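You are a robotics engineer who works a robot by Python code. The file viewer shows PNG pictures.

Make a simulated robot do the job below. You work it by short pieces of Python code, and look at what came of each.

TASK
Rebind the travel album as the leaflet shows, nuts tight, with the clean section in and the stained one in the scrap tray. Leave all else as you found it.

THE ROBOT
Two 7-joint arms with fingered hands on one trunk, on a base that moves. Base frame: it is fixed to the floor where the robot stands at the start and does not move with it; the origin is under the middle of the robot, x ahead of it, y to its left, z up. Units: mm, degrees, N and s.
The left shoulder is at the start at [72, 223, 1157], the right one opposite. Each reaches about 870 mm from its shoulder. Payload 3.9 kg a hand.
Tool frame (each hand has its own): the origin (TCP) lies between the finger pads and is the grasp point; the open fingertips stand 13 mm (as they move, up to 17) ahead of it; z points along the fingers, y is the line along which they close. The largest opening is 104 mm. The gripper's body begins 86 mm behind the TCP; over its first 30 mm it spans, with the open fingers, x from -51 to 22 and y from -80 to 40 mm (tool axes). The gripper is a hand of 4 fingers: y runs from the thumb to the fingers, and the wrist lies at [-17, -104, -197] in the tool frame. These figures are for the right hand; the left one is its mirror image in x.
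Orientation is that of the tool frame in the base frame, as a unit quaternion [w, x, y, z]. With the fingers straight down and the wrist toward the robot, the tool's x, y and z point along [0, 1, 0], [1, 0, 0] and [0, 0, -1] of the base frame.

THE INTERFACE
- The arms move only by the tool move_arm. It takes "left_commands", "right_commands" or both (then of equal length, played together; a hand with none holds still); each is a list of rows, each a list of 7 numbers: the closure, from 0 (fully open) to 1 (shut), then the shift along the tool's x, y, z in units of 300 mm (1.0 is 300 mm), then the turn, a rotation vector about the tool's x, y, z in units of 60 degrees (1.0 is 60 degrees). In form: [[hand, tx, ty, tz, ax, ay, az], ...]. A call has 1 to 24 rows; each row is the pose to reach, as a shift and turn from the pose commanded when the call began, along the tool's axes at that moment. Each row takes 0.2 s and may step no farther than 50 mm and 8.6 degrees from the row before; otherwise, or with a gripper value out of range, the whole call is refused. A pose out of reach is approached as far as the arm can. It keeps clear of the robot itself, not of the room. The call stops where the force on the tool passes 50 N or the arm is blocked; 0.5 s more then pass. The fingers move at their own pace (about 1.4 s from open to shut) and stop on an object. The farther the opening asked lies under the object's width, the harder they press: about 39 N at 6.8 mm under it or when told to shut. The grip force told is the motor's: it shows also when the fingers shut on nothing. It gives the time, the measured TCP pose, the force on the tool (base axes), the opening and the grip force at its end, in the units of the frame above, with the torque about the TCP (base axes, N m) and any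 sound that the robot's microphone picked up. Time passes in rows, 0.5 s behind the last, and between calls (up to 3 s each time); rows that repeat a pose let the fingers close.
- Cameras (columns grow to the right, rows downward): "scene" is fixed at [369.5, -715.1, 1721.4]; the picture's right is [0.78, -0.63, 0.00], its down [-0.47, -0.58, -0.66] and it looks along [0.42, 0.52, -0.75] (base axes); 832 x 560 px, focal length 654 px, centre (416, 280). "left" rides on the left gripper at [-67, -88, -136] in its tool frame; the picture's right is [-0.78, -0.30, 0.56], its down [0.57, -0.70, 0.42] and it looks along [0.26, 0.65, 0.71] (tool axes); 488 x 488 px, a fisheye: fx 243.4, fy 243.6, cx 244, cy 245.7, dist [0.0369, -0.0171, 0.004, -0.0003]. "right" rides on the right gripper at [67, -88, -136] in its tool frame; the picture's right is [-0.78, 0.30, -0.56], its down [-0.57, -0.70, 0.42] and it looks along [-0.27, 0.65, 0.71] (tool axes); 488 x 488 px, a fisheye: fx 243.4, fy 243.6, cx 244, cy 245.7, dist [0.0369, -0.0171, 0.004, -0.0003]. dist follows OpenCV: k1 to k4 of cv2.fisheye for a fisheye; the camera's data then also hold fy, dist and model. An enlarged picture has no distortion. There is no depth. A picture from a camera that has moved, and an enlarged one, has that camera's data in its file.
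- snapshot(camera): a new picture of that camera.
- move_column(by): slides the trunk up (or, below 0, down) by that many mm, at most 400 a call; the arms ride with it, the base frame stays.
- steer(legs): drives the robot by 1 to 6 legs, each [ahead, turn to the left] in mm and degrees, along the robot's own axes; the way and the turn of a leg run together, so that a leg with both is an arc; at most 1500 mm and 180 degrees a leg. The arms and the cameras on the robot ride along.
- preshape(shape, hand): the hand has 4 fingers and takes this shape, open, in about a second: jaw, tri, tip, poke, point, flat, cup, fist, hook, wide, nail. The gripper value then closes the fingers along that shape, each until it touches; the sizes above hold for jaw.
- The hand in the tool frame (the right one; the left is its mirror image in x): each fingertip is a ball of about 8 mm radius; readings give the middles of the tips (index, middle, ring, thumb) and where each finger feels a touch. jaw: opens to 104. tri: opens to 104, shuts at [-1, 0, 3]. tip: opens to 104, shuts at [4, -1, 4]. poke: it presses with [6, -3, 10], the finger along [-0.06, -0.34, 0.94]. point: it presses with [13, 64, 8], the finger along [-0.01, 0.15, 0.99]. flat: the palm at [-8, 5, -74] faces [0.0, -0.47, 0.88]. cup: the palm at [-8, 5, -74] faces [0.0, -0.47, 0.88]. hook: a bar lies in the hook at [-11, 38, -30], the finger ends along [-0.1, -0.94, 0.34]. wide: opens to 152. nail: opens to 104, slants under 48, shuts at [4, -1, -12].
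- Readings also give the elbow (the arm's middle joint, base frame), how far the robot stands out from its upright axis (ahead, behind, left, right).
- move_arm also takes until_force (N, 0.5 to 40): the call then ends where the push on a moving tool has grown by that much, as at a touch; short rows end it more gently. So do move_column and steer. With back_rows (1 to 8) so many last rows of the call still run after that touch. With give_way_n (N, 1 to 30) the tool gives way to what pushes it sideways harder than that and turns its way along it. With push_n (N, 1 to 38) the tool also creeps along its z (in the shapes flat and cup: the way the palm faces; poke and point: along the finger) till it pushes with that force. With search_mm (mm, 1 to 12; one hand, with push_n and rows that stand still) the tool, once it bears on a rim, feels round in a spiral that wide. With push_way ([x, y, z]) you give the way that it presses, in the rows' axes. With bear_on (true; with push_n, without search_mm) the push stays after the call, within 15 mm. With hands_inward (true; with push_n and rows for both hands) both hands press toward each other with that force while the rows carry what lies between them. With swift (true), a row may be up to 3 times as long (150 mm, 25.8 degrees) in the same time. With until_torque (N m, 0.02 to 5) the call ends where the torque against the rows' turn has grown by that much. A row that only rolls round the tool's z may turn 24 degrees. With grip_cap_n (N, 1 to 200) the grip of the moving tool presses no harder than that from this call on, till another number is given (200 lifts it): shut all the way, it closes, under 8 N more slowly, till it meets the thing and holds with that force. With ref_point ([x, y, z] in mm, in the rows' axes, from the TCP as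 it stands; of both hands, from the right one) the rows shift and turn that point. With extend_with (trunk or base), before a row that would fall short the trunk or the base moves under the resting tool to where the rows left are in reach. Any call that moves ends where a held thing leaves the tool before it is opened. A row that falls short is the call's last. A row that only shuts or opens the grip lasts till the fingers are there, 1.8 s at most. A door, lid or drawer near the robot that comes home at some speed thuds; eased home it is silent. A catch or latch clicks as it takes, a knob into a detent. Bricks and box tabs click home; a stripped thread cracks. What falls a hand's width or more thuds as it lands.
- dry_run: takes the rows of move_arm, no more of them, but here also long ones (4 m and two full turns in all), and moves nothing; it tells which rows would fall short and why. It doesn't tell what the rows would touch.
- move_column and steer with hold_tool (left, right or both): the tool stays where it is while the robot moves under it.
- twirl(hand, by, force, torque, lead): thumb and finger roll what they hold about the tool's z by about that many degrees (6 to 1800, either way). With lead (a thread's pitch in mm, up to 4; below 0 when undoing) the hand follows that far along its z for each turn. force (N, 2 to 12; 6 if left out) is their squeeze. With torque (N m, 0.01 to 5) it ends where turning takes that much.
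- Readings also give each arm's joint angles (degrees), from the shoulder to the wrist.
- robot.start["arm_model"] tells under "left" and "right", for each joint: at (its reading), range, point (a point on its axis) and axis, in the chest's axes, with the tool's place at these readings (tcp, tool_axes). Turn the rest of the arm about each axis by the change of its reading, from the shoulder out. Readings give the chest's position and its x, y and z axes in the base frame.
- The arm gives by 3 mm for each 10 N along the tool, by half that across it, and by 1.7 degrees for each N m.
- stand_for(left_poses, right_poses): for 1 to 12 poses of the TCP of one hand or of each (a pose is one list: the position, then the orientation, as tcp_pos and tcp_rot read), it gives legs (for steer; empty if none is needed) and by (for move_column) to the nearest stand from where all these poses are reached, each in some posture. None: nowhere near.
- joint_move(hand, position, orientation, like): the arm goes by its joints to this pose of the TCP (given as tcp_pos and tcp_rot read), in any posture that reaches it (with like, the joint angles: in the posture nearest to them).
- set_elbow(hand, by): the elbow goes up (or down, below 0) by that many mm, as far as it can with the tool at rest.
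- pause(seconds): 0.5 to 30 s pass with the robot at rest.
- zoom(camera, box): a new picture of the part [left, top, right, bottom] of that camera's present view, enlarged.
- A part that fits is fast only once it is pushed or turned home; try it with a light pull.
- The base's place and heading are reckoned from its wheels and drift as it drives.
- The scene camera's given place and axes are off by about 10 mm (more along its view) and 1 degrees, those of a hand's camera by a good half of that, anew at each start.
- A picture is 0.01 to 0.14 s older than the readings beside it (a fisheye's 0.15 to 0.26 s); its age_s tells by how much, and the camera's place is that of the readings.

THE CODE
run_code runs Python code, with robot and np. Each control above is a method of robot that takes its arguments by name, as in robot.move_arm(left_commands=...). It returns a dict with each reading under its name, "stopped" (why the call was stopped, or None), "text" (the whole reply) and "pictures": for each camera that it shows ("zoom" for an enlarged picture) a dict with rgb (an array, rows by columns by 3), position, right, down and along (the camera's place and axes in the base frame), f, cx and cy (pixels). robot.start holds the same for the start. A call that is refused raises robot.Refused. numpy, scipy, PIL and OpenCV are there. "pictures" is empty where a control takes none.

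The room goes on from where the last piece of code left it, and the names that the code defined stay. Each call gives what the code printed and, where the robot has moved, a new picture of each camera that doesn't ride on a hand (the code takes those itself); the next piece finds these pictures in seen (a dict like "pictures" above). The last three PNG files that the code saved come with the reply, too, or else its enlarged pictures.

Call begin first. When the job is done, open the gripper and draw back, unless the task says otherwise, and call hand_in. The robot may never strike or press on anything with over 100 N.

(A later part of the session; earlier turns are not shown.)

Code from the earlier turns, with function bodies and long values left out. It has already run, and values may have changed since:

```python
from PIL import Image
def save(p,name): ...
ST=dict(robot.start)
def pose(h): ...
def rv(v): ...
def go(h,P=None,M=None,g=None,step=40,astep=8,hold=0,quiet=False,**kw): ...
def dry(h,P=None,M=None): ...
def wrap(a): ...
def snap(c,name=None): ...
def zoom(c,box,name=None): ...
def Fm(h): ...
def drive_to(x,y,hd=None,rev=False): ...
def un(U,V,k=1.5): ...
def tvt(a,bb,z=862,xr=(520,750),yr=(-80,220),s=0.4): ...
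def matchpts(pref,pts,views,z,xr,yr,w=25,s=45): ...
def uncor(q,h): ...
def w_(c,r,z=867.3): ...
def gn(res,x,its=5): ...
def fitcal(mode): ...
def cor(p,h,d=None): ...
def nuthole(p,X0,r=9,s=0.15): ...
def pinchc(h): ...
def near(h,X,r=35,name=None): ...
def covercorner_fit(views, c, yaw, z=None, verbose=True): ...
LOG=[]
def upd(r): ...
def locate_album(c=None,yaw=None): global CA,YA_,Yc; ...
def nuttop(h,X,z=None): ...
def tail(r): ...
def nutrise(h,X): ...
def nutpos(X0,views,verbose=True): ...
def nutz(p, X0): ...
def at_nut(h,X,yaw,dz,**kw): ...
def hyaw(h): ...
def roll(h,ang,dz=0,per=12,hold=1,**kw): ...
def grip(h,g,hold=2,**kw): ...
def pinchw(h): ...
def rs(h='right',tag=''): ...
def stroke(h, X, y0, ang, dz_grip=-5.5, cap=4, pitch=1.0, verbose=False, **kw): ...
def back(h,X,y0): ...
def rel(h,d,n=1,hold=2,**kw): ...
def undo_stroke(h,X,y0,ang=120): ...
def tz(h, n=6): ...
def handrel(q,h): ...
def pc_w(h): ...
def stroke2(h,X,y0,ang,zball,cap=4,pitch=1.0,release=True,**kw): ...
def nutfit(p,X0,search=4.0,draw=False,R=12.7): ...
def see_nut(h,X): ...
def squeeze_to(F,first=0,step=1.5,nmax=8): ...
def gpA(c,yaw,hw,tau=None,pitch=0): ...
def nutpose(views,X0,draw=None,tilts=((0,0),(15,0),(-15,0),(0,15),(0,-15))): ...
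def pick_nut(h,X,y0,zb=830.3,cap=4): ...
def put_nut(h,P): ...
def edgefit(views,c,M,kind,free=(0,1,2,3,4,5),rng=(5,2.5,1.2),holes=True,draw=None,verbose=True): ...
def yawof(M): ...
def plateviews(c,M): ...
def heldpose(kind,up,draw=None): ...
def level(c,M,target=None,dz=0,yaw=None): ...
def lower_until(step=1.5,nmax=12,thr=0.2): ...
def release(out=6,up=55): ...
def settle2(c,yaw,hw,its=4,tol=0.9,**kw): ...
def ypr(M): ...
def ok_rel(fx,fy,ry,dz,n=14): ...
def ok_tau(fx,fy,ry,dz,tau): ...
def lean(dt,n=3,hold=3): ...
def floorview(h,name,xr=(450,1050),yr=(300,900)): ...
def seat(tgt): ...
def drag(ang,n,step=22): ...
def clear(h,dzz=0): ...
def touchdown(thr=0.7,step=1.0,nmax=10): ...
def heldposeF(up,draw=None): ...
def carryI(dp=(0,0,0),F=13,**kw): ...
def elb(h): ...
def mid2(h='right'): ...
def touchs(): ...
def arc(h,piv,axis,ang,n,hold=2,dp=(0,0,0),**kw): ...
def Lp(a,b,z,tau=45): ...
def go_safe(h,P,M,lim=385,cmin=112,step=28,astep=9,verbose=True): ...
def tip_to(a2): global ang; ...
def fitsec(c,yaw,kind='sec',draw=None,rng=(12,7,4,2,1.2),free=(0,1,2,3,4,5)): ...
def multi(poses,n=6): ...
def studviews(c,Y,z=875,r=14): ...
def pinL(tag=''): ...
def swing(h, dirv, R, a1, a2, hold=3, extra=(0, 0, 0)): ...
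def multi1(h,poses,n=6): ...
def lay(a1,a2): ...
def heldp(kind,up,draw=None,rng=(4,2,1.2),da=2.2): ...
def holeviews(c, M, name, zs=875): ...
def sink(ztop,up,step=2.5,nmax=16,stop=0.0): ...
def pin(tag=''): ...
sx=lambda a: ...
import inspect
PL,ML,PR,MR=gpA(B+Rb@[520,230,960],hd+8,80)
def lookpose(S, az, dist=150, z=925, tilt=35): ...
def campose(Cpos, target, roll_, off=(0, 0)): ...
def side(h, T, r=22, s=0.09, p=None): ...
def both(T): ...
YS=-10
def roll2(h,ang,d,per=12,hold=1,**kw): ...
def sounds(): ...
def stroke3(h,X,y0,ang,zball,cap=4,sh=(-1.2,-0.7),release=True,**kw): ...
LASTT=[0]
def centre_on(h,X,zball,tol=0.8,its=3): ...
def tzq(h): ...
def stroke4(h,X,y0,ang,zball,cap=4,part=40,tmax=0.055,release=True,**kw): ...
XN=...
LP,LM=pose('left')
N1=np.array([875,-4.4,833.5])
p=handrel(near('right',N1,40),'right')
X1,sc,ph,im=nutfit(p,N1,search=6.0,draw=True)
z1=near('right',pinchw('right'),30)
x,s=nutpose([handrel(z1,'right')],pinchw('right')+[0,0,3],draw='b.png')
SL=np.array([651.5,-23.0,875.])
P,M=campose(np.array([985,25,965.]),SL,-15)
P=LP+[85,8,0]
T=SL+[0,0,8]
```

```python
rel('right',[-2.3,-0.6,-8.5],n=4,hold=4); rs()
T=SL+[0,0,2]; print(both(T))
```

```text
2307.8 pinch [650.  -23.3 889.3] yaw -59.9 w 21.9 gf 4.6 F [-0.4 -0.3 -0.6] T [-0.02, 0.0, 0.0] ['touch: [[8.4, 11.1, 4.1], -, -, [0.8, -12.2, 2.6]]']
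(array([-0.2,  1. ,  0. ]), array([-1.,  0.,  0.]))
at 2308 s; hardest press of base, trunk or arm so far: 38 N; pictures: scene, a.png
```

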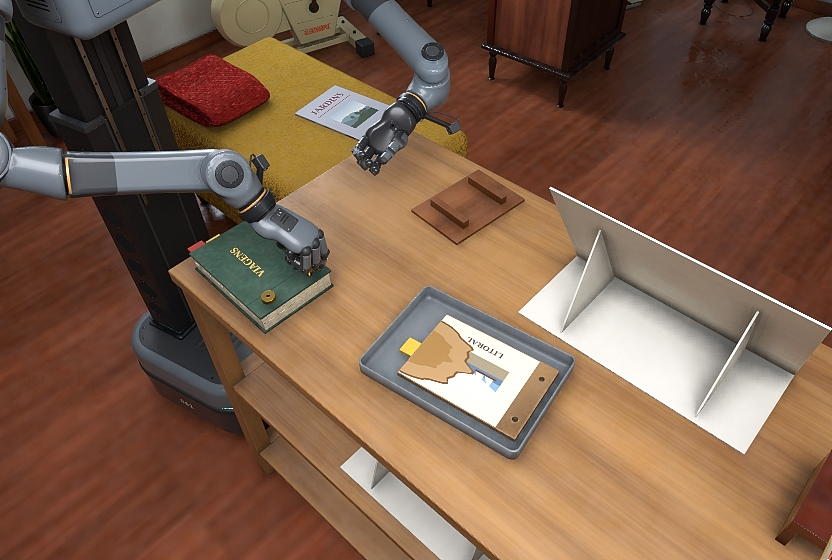

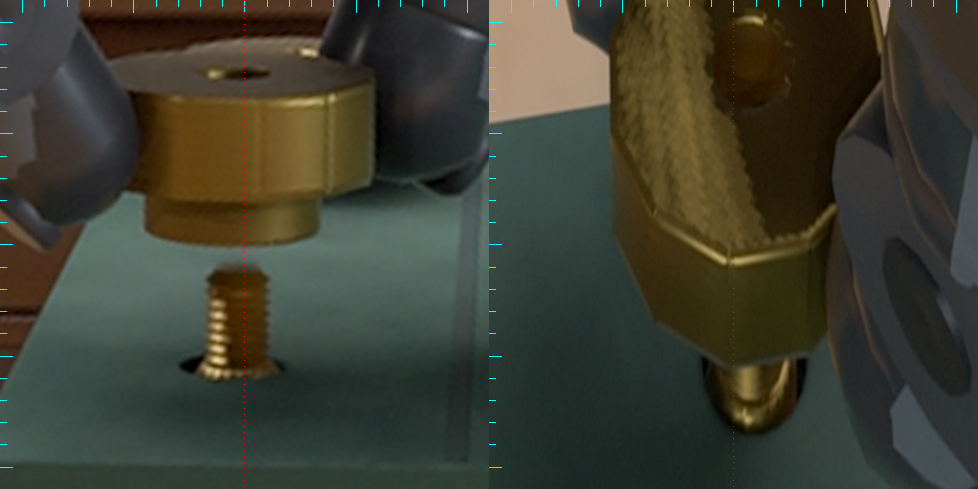

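```python
rel('right',[-0.3,0.45,-2],n=2,hold=3)
f0=Fm('right')
for i in range(10):
    rel('right',[0,0,-1.0],hold=3); f=Fm('right'); print(i,pinchw('right'),f)
    if f[2]>0.7: break
T=SL+[0,0,0]; both(T)
```

```text
0 [649.5 -22.6 885.3] [ 0.1  0.1 -0.2]
1 [649.4 -22.9 883.1] [ 0.5 -0.  -0.4]
2 [651.  -23.2 883.2] [-0.1 -0.1 -0.5]
3 [649.  -24.2 883.1] [ 0.1 -0.1 -0.2]
4 [650.  -23.  881.9] [-0.1 -0.  -0.4]
5 [649.2 -23.6 881.8] [ 0.   0.  -0.8]
6 [648.7 -22.8 880.9] [ 0.7 -0.3  1.4]
at 2316 s; hardest press of base, trunk or arm so far: 38 N; pictures: scene, a.png
```

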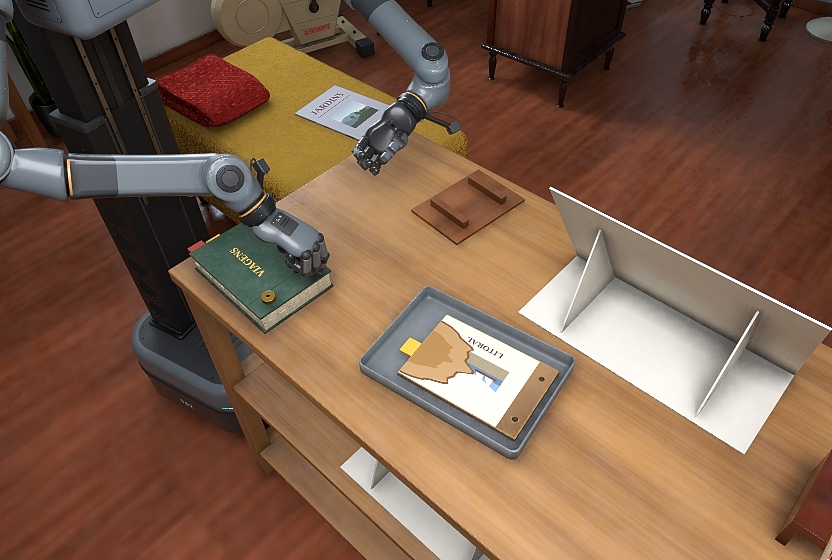

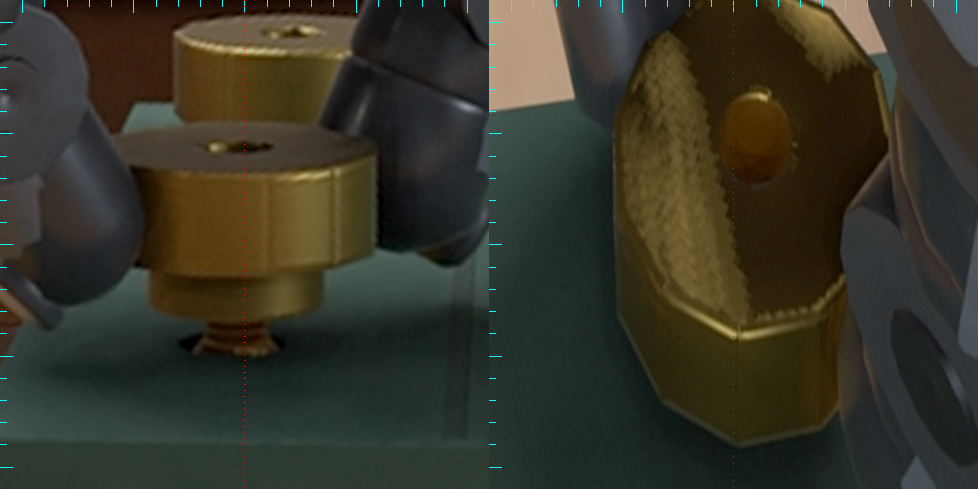

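```python
f=Fm('right')
for k in range(2):
    sh=np.clip(f[:2]*0.45,-1.2,1.2); r=roll2('right',-35,[sh[0],sh[1],-0.1],per=8,hold=3); f=Fm('right'); print(f,round(tzq('right'),3),sounds(),r['stopped'])
for i in range(3):
    rel('right',[0,0,1.0],hold=4); print(pinchw('right'),Fm('right'))
both(T)
```

```text
[-0.2  0.5  0.4] 0.018 [] None
[-0.3  1.2 -0.3] 0.025 [] None
[650.2 -22.1 880.1] [ 0.4  1.9 -1.2]
[650.3 -22.  880.3] [ 0.1  1.7 -2.1]
[649.9 -22.3 882. ] [-0.1  1.2 -2.5]
at 2323 s; hardest press of base, trunk or arm so far: 38 N; pictures: scene, a.png
```

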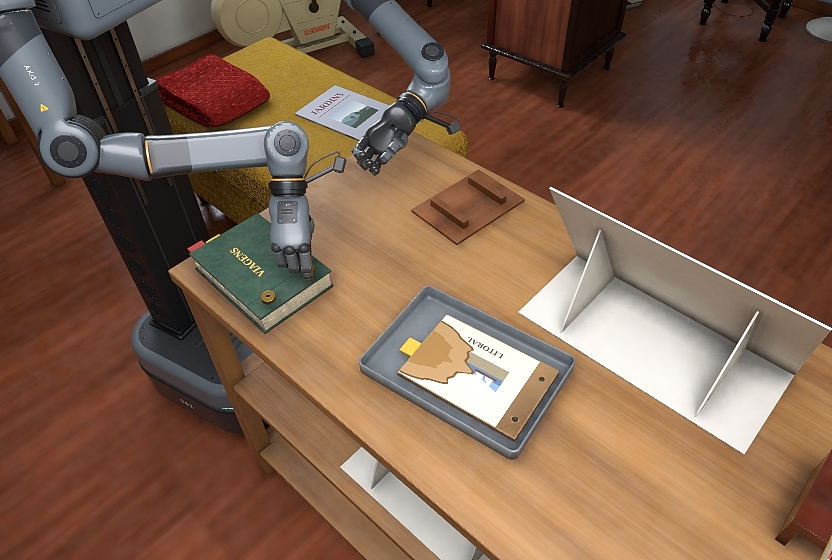

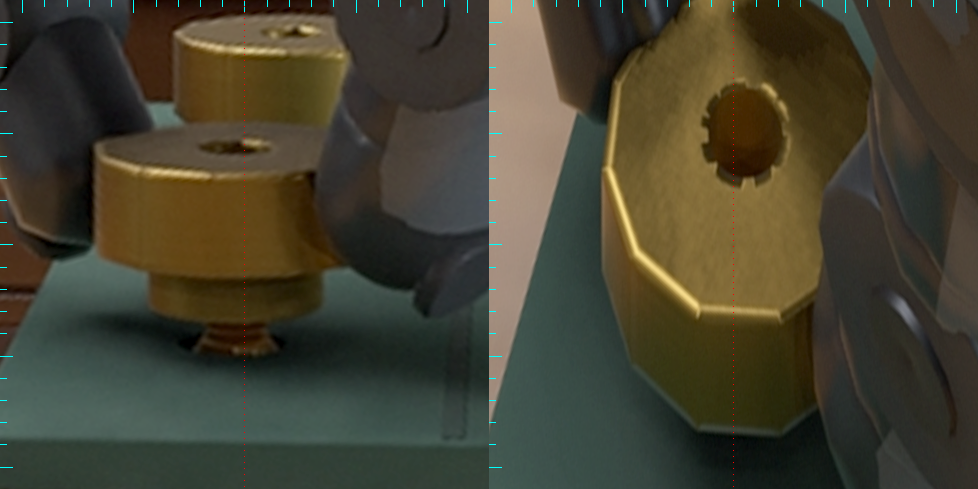

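```python
rel('right',[0,0,-2.5],hold=1); grip('right',0.62,hold=2)
XN=np.array([650.8,-23.3,882.9])
for i in range(6):
    Xs=stroke4('right',XN,YS,-120,max(878.3,XN[2]-4.0))
    if Xs is None: break
    XN=Xs-[0,0,0.25]
    if LASTT[0]>0.05: break
both(T)
```

```text
stroke 2337.3 [651.2 -24.7 882.9] w 18.8 18.5 yaw -130.1 [([2.4, -0.0, 0.0], 0.033, ''), ([-1.4, -1.3, -0.0], 0.022, ''), ([-1.6, -1.4, 0.1], 0.017, '')] None
stroke 2350.3 [650.9 -23.2 882.6] w 22.5 21.8 yaw -129.9 [([-0.2, 0.2, 0.3], 0.019, ''), ([-1.3, -0.1, -0.0], 0.018, ''), ([-1.2, 1.1, 0.2], 0.017, '')] None
stroke 2362.1 [651.1 -24.5 882.4] w 20.1 20.1 yaw -130.1 [([1.0, 0.3, -0.0], 0.013, ''), ([-0.6, -1.1, 0.4], 0.003, ''), ([-1.8, -0.2, -0.1], 0.003, '')] None
stroke 2377.2 [650.3 -21.8 882.1] w 20.2 19.7 yaw -129.9 [([0.9, 0.2, 0.0], 0.014, ''), ([-1.1, -1.0, 0.7], 0.032, ''), ([-1.8, -0.2, 0.2], 0.023, '')] None
stroke 2390.7 [650.6 -22.7 881.9] w 18.6 21.5 yaw -130.0 [([1.8, -1.3, 0.9], -0.001, ''), ([-0.1, -1.7, 0.8], 0.037, ''), ([-1.0, -0.3, 0.1], -0.008, '')] None
stroke 2403.0 [651.8 -24.1 881.6] w 21.4 20.6 yaw -130.1 [([0.4, -2.0, 0.1], 0.015, ''), ([0.8, -1.0, 0.1], -0.003, ''), ([-1.0, -1.5, 0.2], 0.007, '')] None
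at 2405 s; hardest press of base, trunk or arm so far: 38 N; pictures: scene, a.png
```

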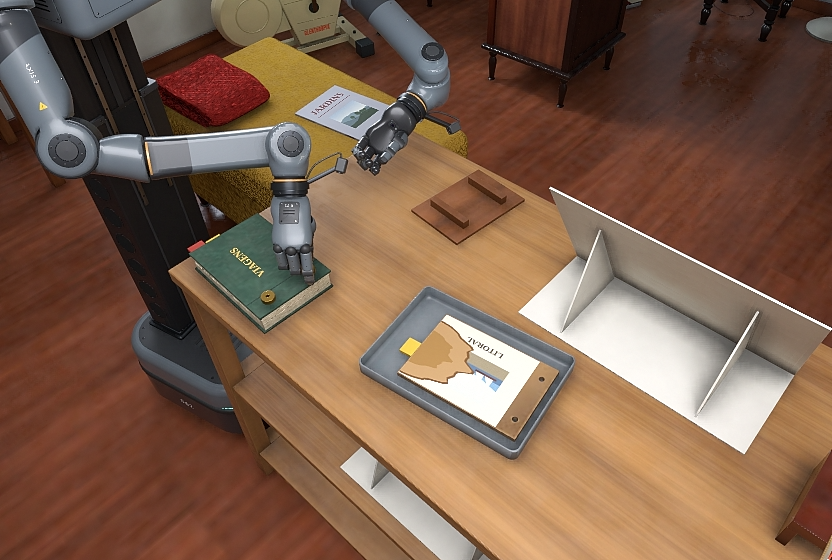

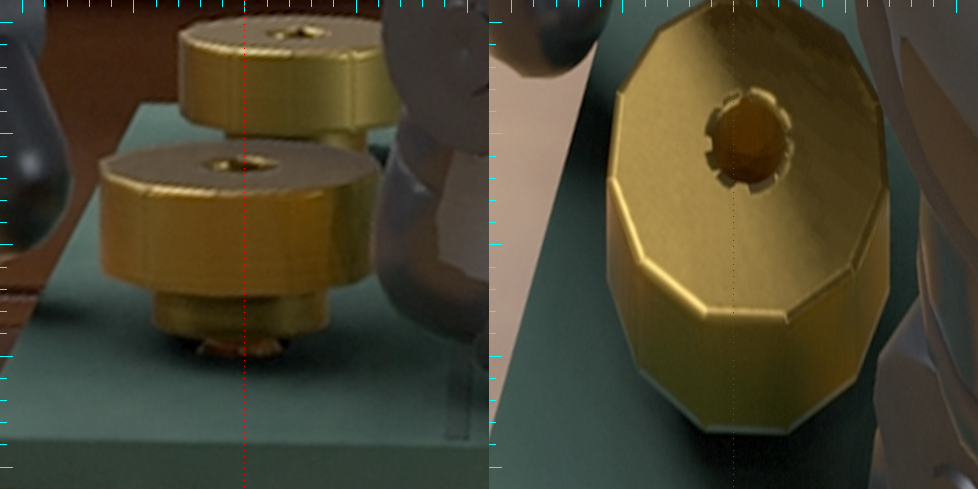

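```python
for i in range(10):
    Xs=stroke4('right',XN,YS,-120,878.2,part=40 if i<6 else 30)
    if Xs is None: break
    XN=Xs-[0,0,0.25]; XN[2]=max(XN[2],879.4)
    if LASTT[0]>0.05: break
both(T)
```

```text
stroke 2415.6 [650.  -23.4 881.4] w 23.4 21.5 yaw -129.9 [([-0.5, 0.5, 0.2], 0.008, ''), ([-0.5, -0.7, -0.1], 0.012, ''), ([-0.6, 0.2, 0.7], 0.01, '')] None
stroke 2428.1 [650.6 -22.7 881.1] w 19.8 22.2 yaw -130.1 [([-0.7, -0.8, -0.1], -0.031, ''), ([0.7, 0.6, 0.1], -0.011, ''), ([0.2, 1.0, 0.2], 0.016, '')] None
stroke 2441.3 [650.8 -22.8 880.9] w 21.4 20.7 yaw -130.1 [([-1.2, 0.6, 0.0], 0.035, ''), ([-1.8, 0.1, 0.6], -0.012, ''), ([-0.9, 0.4, 0.5], -0.0, '')] None
stroke 2452.5 [651.2 -23.1 880.6] w 21.6 19.0 yaw -129.9 [([-0.4, -1.6, 0.2], 0.01, ''), ([-0.9, 0.0, 1.7], 0.028, ''), ([-1.0, 0.2, 1.4], 0.03, '')] None
stroke 2468.8 [649.9 -23.5 880.4] w 25.8 21.0 yaw -129.7 [([-0.0, 0.2, 1.0], -0.041, ''), ([-0.4, 0.3, 2.8], 0.039, ''), ([0.7, 0.8, 0.5], 0.014, '')] None
stroke 2480.8 [650.2 -23.  880.1] w 23.7 23.1 yaw -130.2 [([-0.2, 0.1, 0.1], 0.019, ''), ([0.2, 0.1, 0.6], 0.01, ''), ([0.1, 0.7, 0.3], 0.017, '')] None
stroke 2492.7 [649.3 -23.5 879.9] w 21.4 18.8 yaw -129.9 [([2.0, -0.3, 0.4], 0.029, ''), ([0.2, -2.0, -0.2], 0.026, ''), ([-1.4, -1.4, 0.4], 0.003, ''), ([-1.5, -1.0, 0.6], 0.024, '')] None
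stroke 2507.5 [650.1 -22.9 879.6] w 21.8 21.1 yaw -130.1 [([1.0, -0.4, 0.0], -0.005, ''), ([-0.1, -0.1, 0.4], 0.012, ''), ([0.1, -1.1, 0.7], 0.034, ''), ([-0.6, -1.0, 0.7], 0.014, '')] None
stroke 2523.7 [650.2 -23.2 879.4] w 17.9 16.6 yaw -130.1 [([1.7, -0.1, 0.0], 0.027, ''), ([-0.8, -1.3, 0.3], 0.031, ''), ([-1.7, -0.3, 0.3], 0.018, ''), ([-1.3, -0.5, 0.5], 0.023, '')] None
stroke 2542.7 [650.1 -21.4 879.4] w 21.0 18.9 yaw -130.0 [([1.8, 0.0, 0.4], -0.009, ''), ([0.6, -0.8, 0.2], 0.04, ''), ([3.3, -2.4, 0.2], 0.025, ''), ([1.9, -3.9, -0.6], 0.069, '')] None
at 2545 s; hardest press of base, trunk or arm so far: 38 N; pictures: scene, a.png
```

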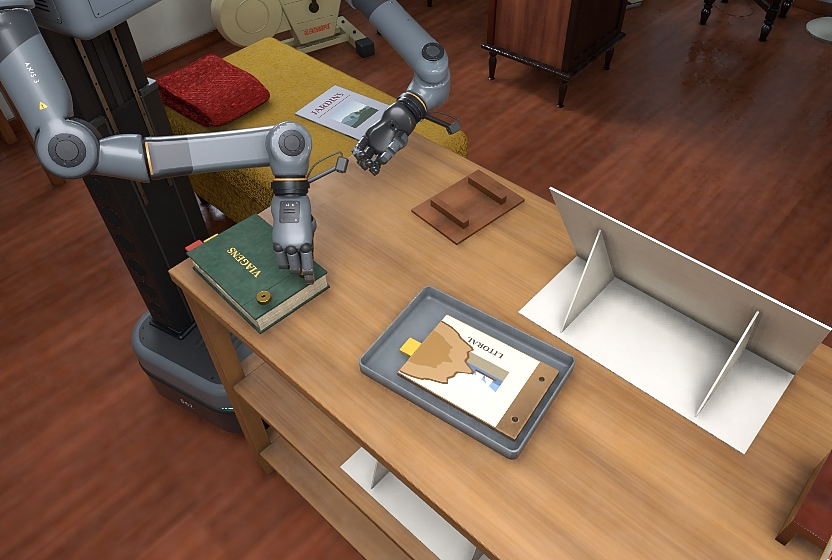

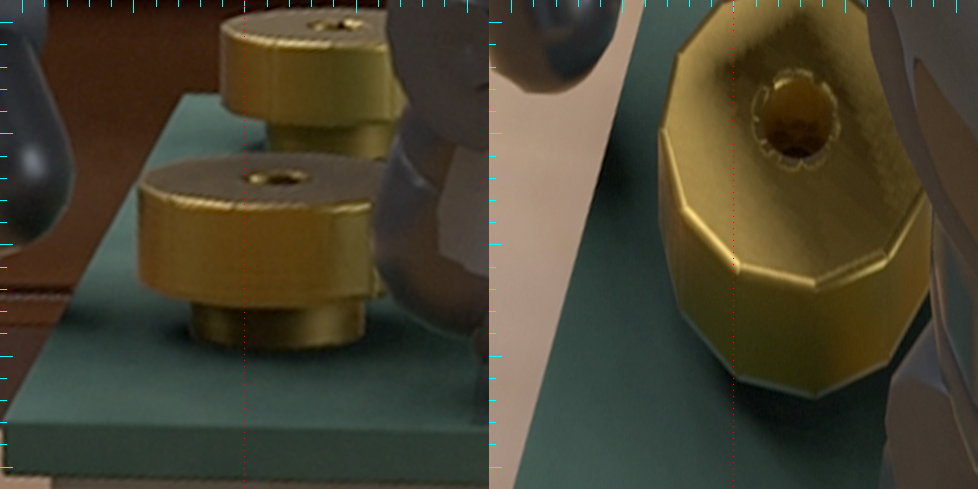

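```python
def phase(h,X):
    p=handrel(near(h,X,26),h); Xs,sc,ph=nutfit(p,X,search=5.0)
    return Xs,sc,ph
def snug(h,X,y0,cap=4,step=8,n=8,zball=877.8,tmax=0.11,fmax=2.8):
    e=wrap(y0-hyaw(h))
    if abs(e)>2: roll(h,e,per=14,hold=2)
    Xs=centre_on(h,X,zball)
    if Xs is None: return None
    ph=phase(h,Xs)[2]; yf=-(ph-15)   # a flat's normal
    e=(yf-hyaw(h)+15)%30-15
    if abs(e)>3: roll(h,e,per=8,hold=2); Xs=centre_on(h,Xs,zball)
    t0=tz(h,6)
    grip(h,1.0,hold=3,grip_cap_n=cap); f=Fm(h)
    print('start',Xs,'yaw',round(hyaw(h),1),'ph',phase(h,Xs)[2],'t0',t0,'w',ST[h+'_grip_width'],f)
    for k in range(n):
        sh=np.clip(f[:2]*0.35,-0.8,0.8)
        r=roll2(h,-step,[sh[0],sh[1],0],per=4,hold=3); sd=sounds(); t_=tz(h,5); f=Fm(h); X_,sc,ph=phase(h,Xs)
        print('  yaw',round(hyaw(h),1),'ph',ph,round(sc,1),'T',t_,'F',f,'w',ST[h+'_grip_width'],sd)
        if t_>tmax or np.linalg.norm(f[:2])>fmax or r['stopped']: break
    grip(h,0.62,hold=2); X_,sc,ph=phase(h,Xs); print('  released ph',ph,X_)
    return X_
rel('right',[-3,3,0],hold=2)
p=handrel(near('right',XN,30),'right'); XN,sc,ph=nutfit(p,XN+[-3,3,0],search=6); print(XN,sc,ph)
centre_on('right',XN,878.5)
XN=snug('right',XN,-50)
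both(T)
```

```text
[645.4 -18.8 879.4] 4.385799347068735 7.5
start [644.5 -19.9 879.4] yaw -50.1 ph 2.5 t0 0.004 w 21.7 [ 0.5 -0.3 -0. ]
  yaw -58.1 ph 10.0 3.3 T -0.029 F [-0.7 -1.  -0.2] w 23.6 []
  yaw -65.9 ph 0.0 3.1 T 0.004 F [0.4 0.1 0.6] w 23.7 []
  yaw -73.8 ph 7.5 3.4 T 0.039 F [0.2 0.1 0. ] w 22.3 []
  yaw -81.6 ph 15.0 3.6 T 0.047 F [ 0.5 -0.   0.1] w 22.7 []
  yaw -89.4 ph 12.5 3.9 T 0.045 F [ 1.9 -0.1  0.1] w 22.9 []
  yaw -97.9 ph 22.5 4.0 T 0.059 F [-0.5  0.   0.1] w 23.1 []
  yaw -105.4 ph 0.0 4.0 T 0.062 F [ 0.4  0.5 -0. ] w 23.3 []
  yaw -113.7 ph 2.5 4.0 T 0.076 F [0.6 0.6 0.1] w 23.2 []
  released ph 2.5 [643.  -20.2 879.4]
at 2587 s; hardest press of base, trunk or arm so far: 38 N; pictures: scene, a.png
```

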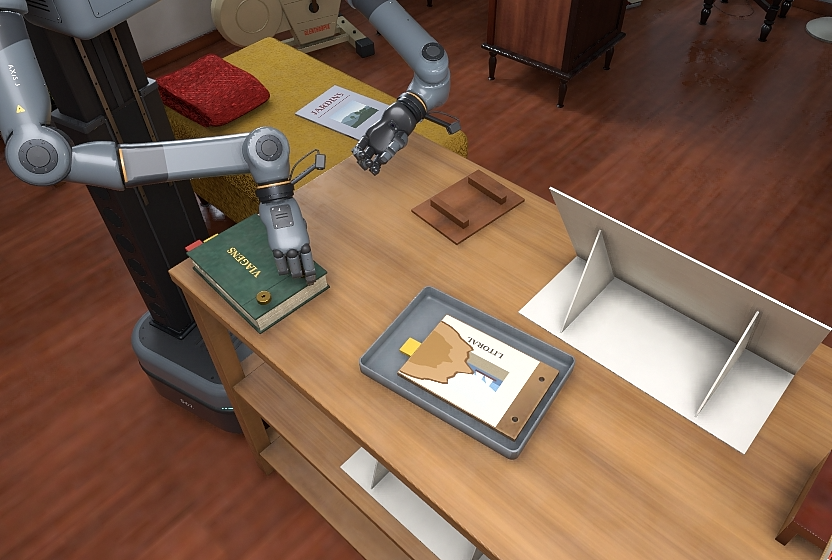

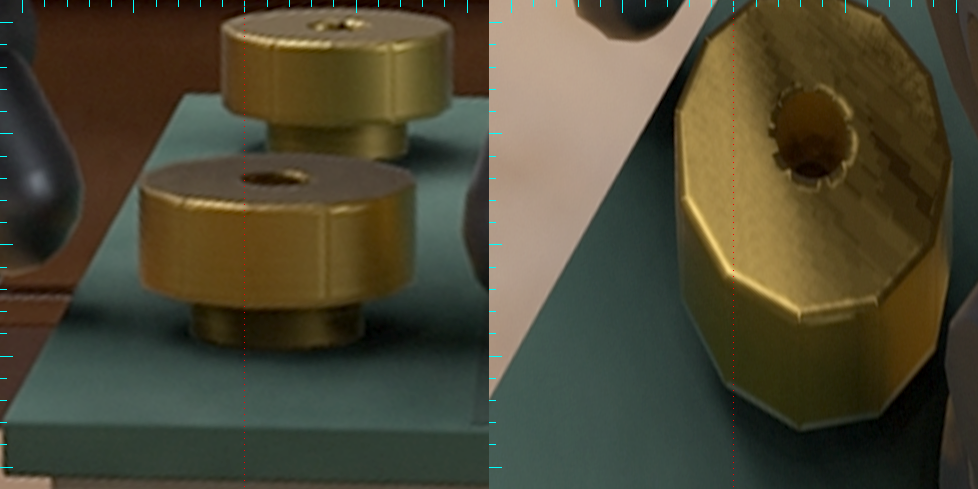

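```python
XN=snug('right',XN,-40,cap=5.5,step=8,n=10,tmax=0.11)
T=np.array([XN[0],XN[1],875]); both(T)
```

```text
start [643.6 -19.7 879.4] yaw -47.4 ph 0.0 t0 0.003 w 20.1 [0.2 0.  0. ]
  yaw -55.3 ph 2.5 3.0 T 0.057 F [ 2.6 -0.5 -0.6] w 19.8 []
  yaw -63.8 ph 5.0 3.0 T 0.049 F [-0.9 -1.4 -0.2] w 21.0 []
  yaw -71.4 ph 10.0 3.4 T 0.082 F [ 1.1 -0.9  0.1] w 20.9 []
  yaw -79.4 ph 15.0 3.6 T 0.098 F [ 0.4 -0.2  0.6] w 20.9 []
  yaw -87.5 ph 22.5 3.8 T 0.108 F [-0.4  0.1  0.7] w 20.1 []
  yaw -95.3 ph 0.0 3.8 T 0.122 F [-0.1  0.6  0.5] w 20.0 []
  released ph 0.0 [641.2 -20.5 879.4]
at 2624 s; hardest press of base, trunk or arm so far: 38 N; pictures: scene, a.png
```

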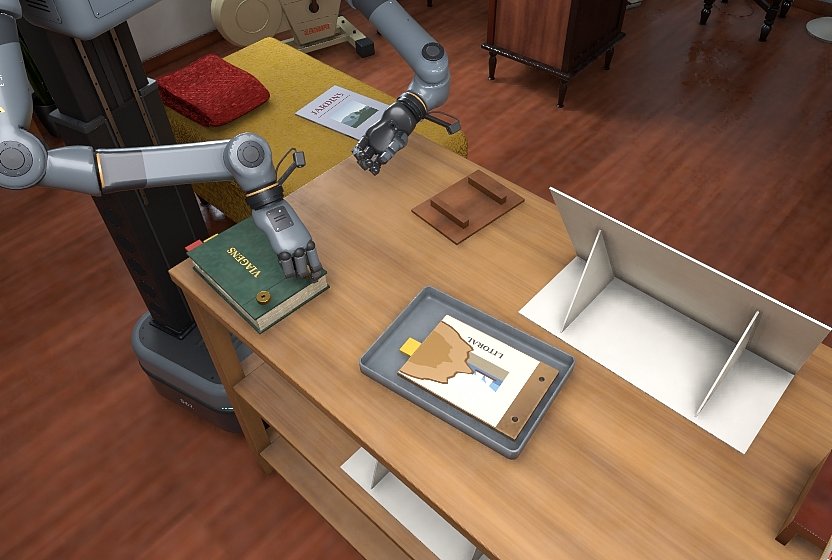

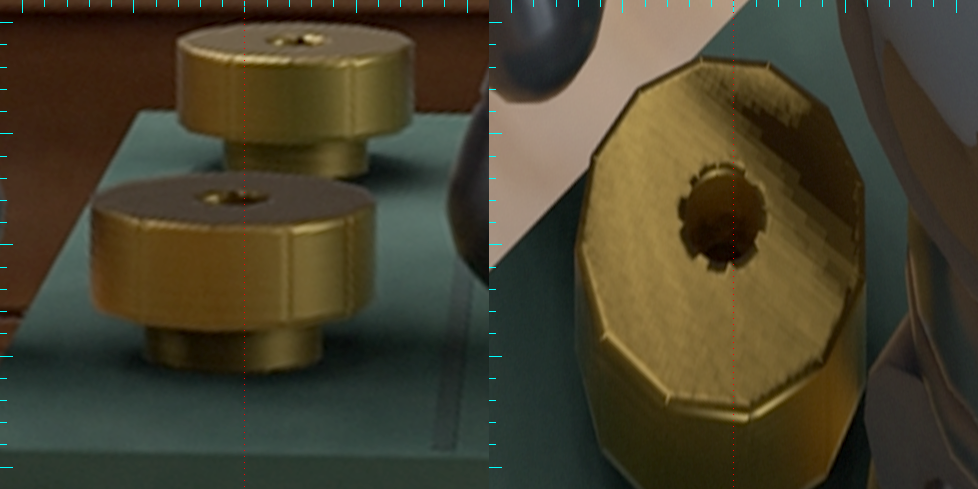

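```python
XLn=XN.copy()
rel('right',[0,0,28],n=3,hold=0)
XR2=XLn+np.array([-89.5,-9,0])
at_nut('right',XR2,-40,28,step=20,hold=2)
p=handrel(near('right',XR2,32),'right'); XR2,sc,ph=nutfit(p,XR2,search=6); print(XR2,sc,ph)
XR2=centre_on('right',XR2,XR2[2]+15)
rel('right',[0,0,880-pc_w('right')[2]],n=4,hold=2)
XR2=snug('right',XR2,-30,cap=5.5,step=8,n=11,tmax=0.11)
T=np.array([XR2[0],XR2[1],875]); both(T)
```

```text
[552.3 -26.9 879.4] 4.656556792158225 25.0
start [553.5 -28.  879.4] yaw -37.4 ph 25.0 t0 0.006 w 20.6 [ 0.4 -0.6 -0. ]
  yaw -45.2 ph 20.0 3.5 T 0.017 F [ 0.1 -0.4 -0.1] w 20.2 []
  yaw -53.3 ph 17.5 3.4 T 0.02 F [ 0.9 -0.3 -0.3] w 19.2 []
  yaw -61.5 ph 27.5 3.4 T 0.047 F [0.1 0.1 0.1] w 19.5 []
  yaw -69.6 ph 5.0 3.3 T 0.036 F [-0.9 -1.   0.3] w 19.5 []
  yaw -77.6 ph 7.5 3.3 T 0.046 F [-0.4  0.5  0.3] w 19.5 []
  yaw -85.4 ph 15.0 3.5 T 0.072 F [-0.7  0.4  0.3] w 18.4 []
  yaw -93.7 ph 22.5 3.9 T 0.081 F [-0.   0.4  0.1] w 18.3 []
  yaw -101.3 ph 27.5 3.7 T 0.065 F [-0.1  0.4 -0.1] w 18.3 []
  yaw -109.3 ph 2.5 3.9 T 0.069 F [-0.3  0.1 -0.1] w 18.3 []
  yaw -117.4 ph 10.0 4.0 T 0.094 F [ 0.  -0.4  0.2] w 19.5 []
  yaw -125.4 ph 15.0 3.9 T 0.105 F [ 1.   1.7 -0.3] w 19.2 []
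  released ph 17.5 [554.6 -26.3 879.4]
at 2682 s; hardest press of base, trunk or arm so far: 38 N; pictures: scene, a.png
```

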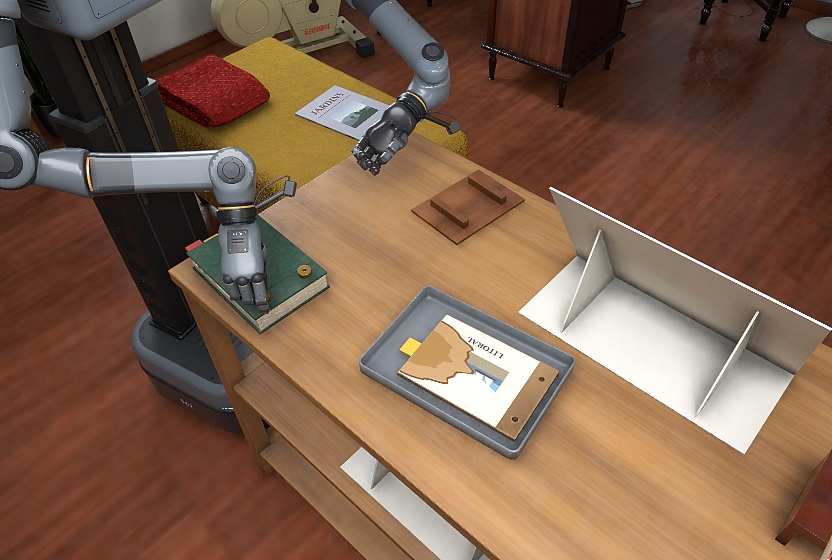

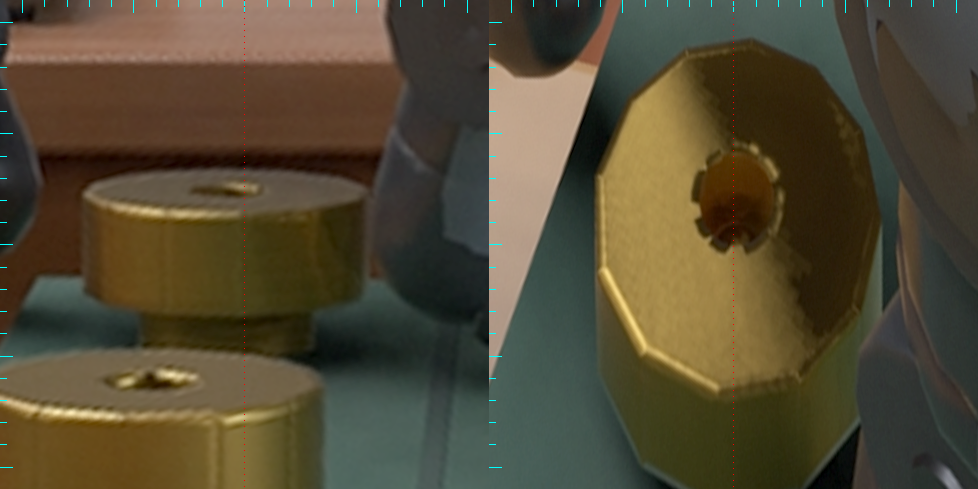

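```python
XR2=snug('right',XR2,-70,cap=5.5,step=7,n=7,tmax=0.115)
rel('right',[0,0,28],n=3,hold=0)
XL2=XR2+np.array([89.5,8,0])
at_nut('right',XL2,-65,28,step=20,hold=2)
p=handrel(near('right',XL2,32),'right'); XL2,sc,ph=nutfit(p,XL2,search=6); print(XL2,sc,ph)
XL2=centre_on('right',XL2,XL2[2]+15)
rel('right',[0,0,880-pc_w('right')[2]],n=4,hold=2)
XL2=snug('right',XL2,-65,cap=5.5,step=7,n=8,tmax=0.115)
T=np.array([XL2[0],XL2[1],875]); both(T)
```

```text
start [553.4 -26.9 879.4] yaw -62.1 ph 15.0 t0 -0.013 w 22.7 [ 0.3 -0.2 -0. ]
  yaw -69.2 ph 17.5 3.3 T 0.051 F [ 1.7 -0.7  0. ] w 22.6 []
  yaw -75.9 ph 15.0 3.2 T 0.092 F [-0.2 -0.8 -0.2] w 21.3 []
  yaw -83.1 ph 15.0 3.5 T 0.108 F [ 0.4  0.8 -0.1] w 21.0 []
  yaw -89.9 ph 22.5 3.9 T 0.112 F [ 0.1 -0.1  0. ] w 20.7 []
  yaw -97.1 ph 25.0 3.5 T 0.027 F [ 3.4 -0.6 -0. ] w 20.3 []
  released ph 27.5 [552.2 -26.5 879.4]
[642.6 -19.8 879.4] 4.883956453015613 0.0
start [640.8 -20.4 879.4] yaw -75.2 ph 0.0 t0 0.001 w 17.9 [ 0.4 -1.1  0.3]
  yaw -82.0 ph 5.0 3.6 T 0.057 F [ 1.4 -1.6  0.1] w 18.7 []
  yaw -88.9 ph 2.5 3.7 T 0.077 F [ 1.6 -1.2  0.8] w 17.7 []
  yaw -95.4 ph 2.5 3.7 T 0.1 F [-0.4 -0.1 -0.1] w 17.4 []
  yaw -102.7 ph 10.0 3.7 T 0.091 F [-0.4 -0.1 -0.2] w 17.3 []
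  yaw -109.6 ph 15.0 3.7 T 0.105 F [ 1.4 -0.6  0.1] w 16.5 []
  yaw -116.8 ph 17.5 3.3 T 0.03 F [ 2.5 -1.5  0.2] w 16.8 []
  released ph 20.0 [643.2 -20.1 879.4]
at 2751 s; hardest press of base, trunk or arm so far: 38 N; pictures: scene, a.png
```

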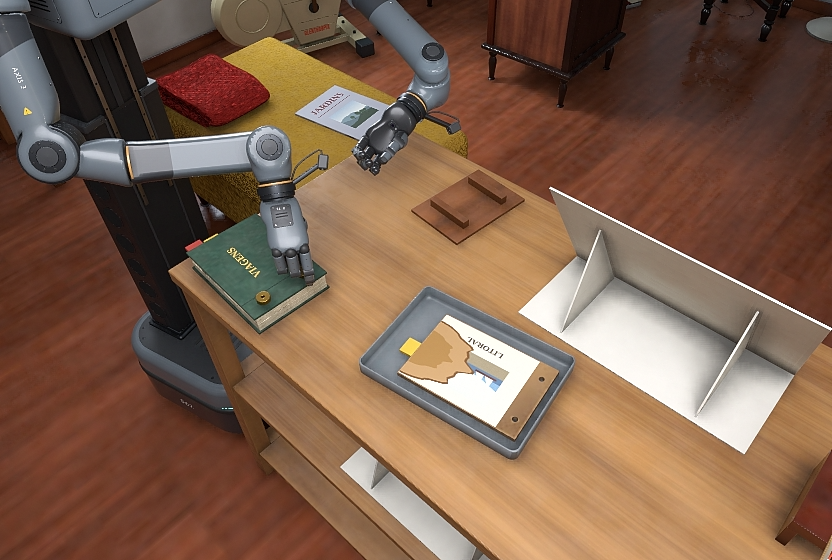

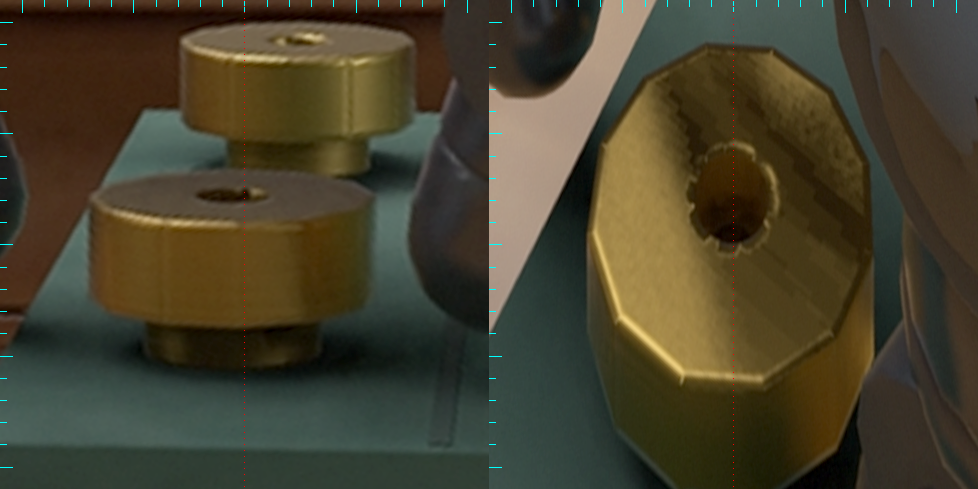

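```python
print(type(LOG),len(LOG)); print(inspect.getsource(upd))
print(str(LOG[-1])[:1500])
XL2=snug('right',XL2,-80,cap=5.5,step=5,n=5,tmax=0.085)
```

```text
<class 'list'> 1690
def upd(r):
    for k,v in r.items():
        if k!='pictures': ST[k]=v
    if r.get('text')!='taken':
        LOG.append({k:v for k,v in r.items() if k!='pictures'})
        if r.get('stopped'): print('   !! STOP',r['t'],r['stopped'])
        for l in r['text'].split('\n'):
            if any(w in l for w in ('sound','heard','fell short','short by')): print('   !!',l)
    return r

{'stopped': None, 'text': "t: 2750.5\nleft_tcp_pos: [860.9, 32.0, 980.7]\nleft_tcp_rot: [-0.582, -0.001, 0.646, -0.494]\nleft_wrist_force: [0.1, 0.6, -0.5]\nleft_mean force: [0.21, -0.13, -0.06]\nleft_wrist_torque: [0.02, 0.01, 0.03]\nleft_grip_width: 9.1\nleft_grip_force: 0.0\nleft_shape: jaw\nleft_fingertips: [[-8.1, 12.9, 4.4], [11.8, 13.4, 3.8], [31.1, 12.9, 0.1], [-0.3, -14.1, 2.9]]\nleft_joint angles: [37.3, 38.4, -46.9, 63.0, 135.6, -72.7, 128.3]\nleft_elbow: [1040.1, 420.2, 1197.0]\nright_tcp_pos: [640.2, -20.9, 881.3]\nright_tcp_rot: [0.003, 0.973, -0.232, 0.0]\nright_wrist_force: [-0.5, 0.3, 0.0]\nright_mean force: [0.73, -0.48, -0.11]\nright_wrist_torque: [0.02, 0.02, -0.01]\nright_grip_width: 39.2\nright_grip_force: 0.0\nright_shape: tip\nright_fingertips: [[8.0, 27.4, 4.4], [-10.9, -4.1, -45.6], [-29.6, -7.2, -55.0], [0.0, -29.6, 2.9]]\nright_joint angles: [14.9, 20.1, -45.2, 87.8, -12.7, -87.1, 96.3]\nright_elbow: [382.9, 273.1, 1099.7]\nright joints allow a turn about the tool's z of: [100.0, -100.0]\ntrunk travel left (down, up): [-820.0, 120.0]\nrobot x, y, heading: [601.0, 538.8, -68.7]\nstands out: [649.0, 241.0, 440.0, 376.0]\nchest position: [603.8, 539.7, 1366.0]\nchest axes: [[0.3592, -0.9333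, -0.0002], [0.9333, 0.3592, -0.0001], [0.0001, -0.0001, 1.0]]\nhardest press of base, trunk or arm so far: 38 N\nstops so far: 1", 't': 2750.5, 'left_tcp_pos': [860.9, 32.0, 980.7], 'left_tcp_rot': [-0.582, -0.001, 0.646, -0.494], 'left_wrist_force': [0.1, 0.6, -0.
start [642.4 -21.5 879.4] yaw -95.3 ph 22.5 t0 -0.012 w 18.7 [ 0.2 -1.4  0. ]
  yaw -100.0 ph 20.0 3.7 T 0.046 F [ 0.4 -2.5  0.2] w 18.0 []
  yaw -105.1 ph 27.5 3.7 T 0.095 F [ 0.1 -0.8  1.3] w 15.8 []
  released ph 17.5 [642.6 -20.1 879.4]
at 2769 s; hardest press of base, trunk or arm so far: 38 N; pictures: scene, 3796_zoom.png, 3804_zoom.png, 3807_zoom.png
```

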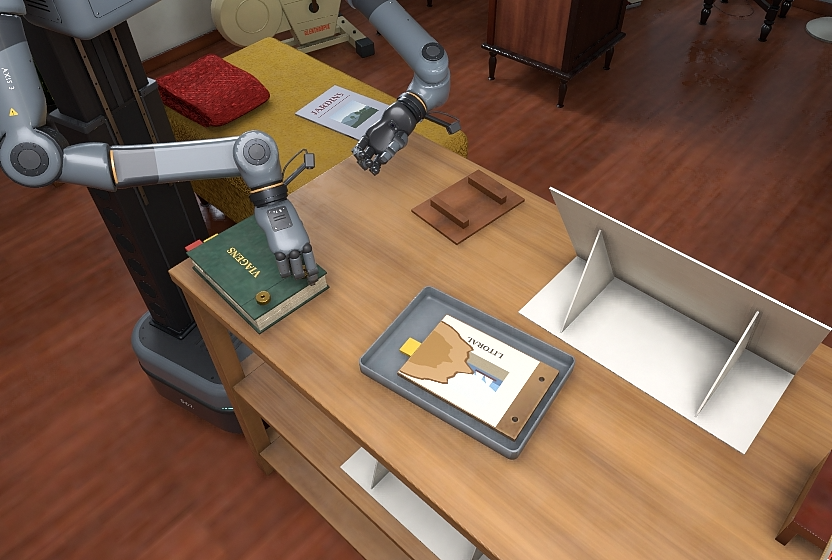

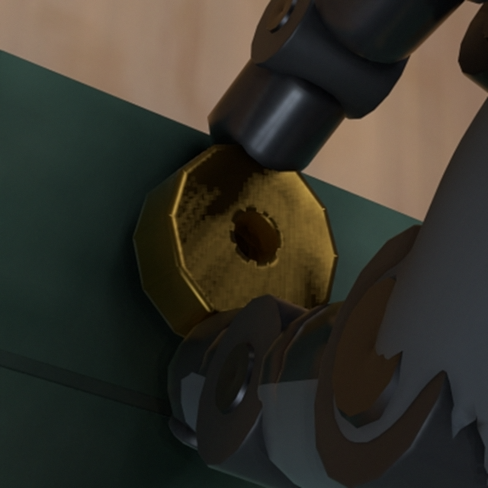

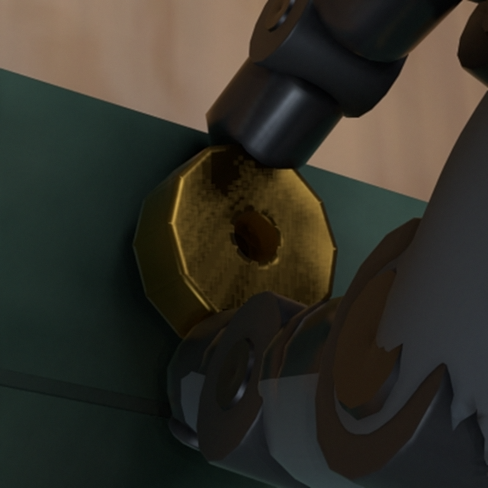

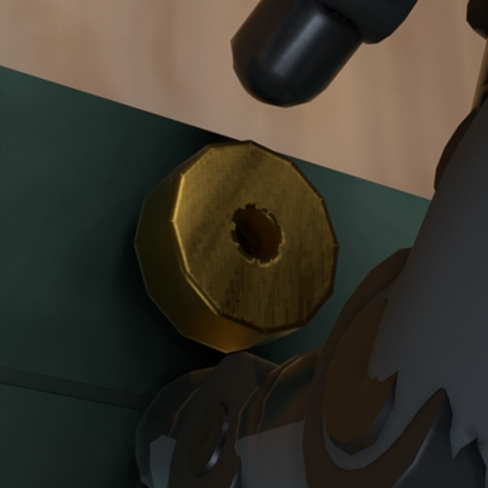

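```python
print([(l['t'],[x for x in l['text'].split('\n') if 'sound' in x or 'heard' in x]) for l in LOG if l.get('t',0)>2050 and ('sound' in l['text'] or 'heard' in l['text'])])
rel('right',[0,0,28],n=3,hold=0)
at_nut('right',XR2,-70,28,step=20,hold=2)
p=handrel(near('right',XR2,32),'right'); XR2,sc,ph=nutfit(p,XR2,search=6); print(XR2,sc,ph)
XR2=centre_on('right',XR2,XR2[2]+15)
rel('right',[0,0,880-pc_w('right')[2]],n=4,hold=2)
XR2=snug('right',XR2,-70,cap=5.5,step=5,n=7,tmax=0.095)
T=np.array([XR2[0],XR2[1],875]); both(T)
```

```text
[]
[553.2 -26.3 879.4] 4.772743683714592 27.5
start [553.1 -26.3 879.4] yaw -70.0 ph 25.0 t0 0.012 w 21.0 [-0.1  0.5  0.1]
  yaw -74.8 ph 25.0 3.6 T -0.002 F [ 1.5  0.8 -0.4] w 20.8 []
  yaw -80.0 ph 27.5 3.7 T 0.057 F [-0.4 -0.2  0.1] w 20.7 []
  yaw -84.7 ph 0.0 3.5 T 0.074 F [-0.4  0.3  0.2] w 20.4 []
  yaw -89.5 ph 27.5 3.9 T 0.093 F [ 0.7 -0.5 -0.3] w 21.2 []
  yaw -94.8 ph 2.5 3.7 T 0.118 F [-0.1  0.4  0.1] w 20.8 []
  released ph 2.5 [552.8 -26.5 879.4]
at 2801 s; hardest press of base, trunk or arm so far: 38 N; pictures: scene, a.png
```

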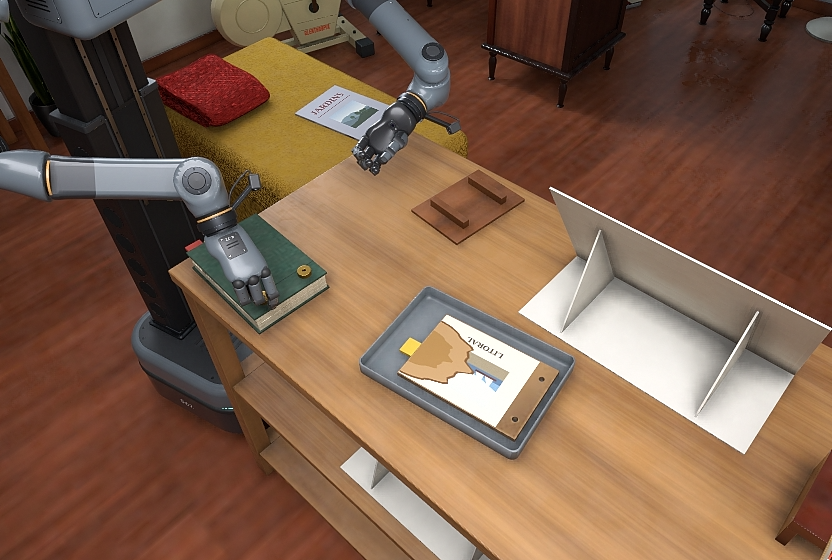

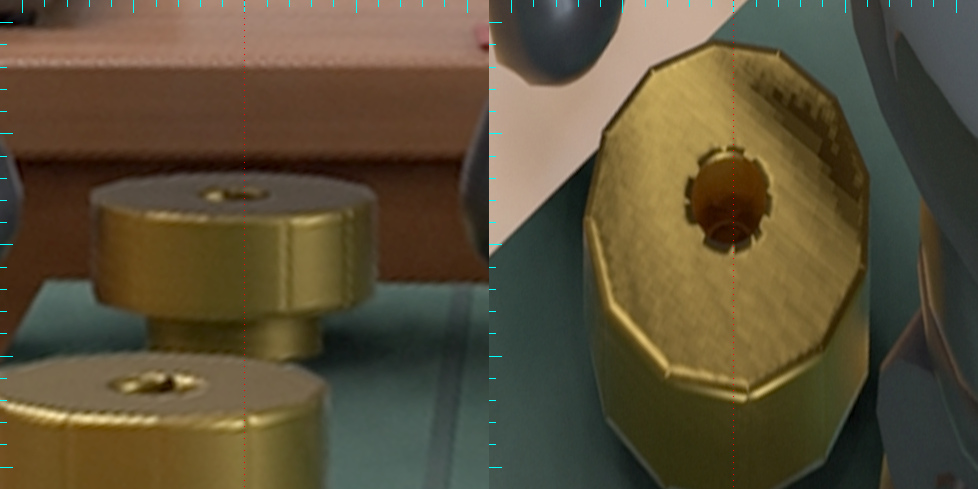

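```python
rel('right',[0,0,30],n=3,hold=0); rel('right',[0,40,90],n=3,hold=2)
s0=robot.start['pictures']['scene']['rgb']; s1=snap('scene')['rgb']
Image.fromarray(np.vstack([s0,s1])).save('cmp.png')
zoom('scene',[175,200,345,340],'z.png')
mid=(XR2+XL2)/2; yw=np.degrees(np.arctan2(*(XL2-XR2)[[1,0]]))-90; print('album centre',mid-96*rv([0,0,yw])[:,0],'yaw',yw,'nut spacing',np.linalg.norm(XL2-XR2))
zl=near('left',[598,20,850],130); save(zl,'l.png')
```

```text
album centre [590.9  72.5 879.4] yaw -85.95519378774402 nut spacing 90.02423284871675
at 2803 s; hardest press of base, trunk or arm so far: 38 N; pictures: scene, cmp.png, z.png, l.png
```

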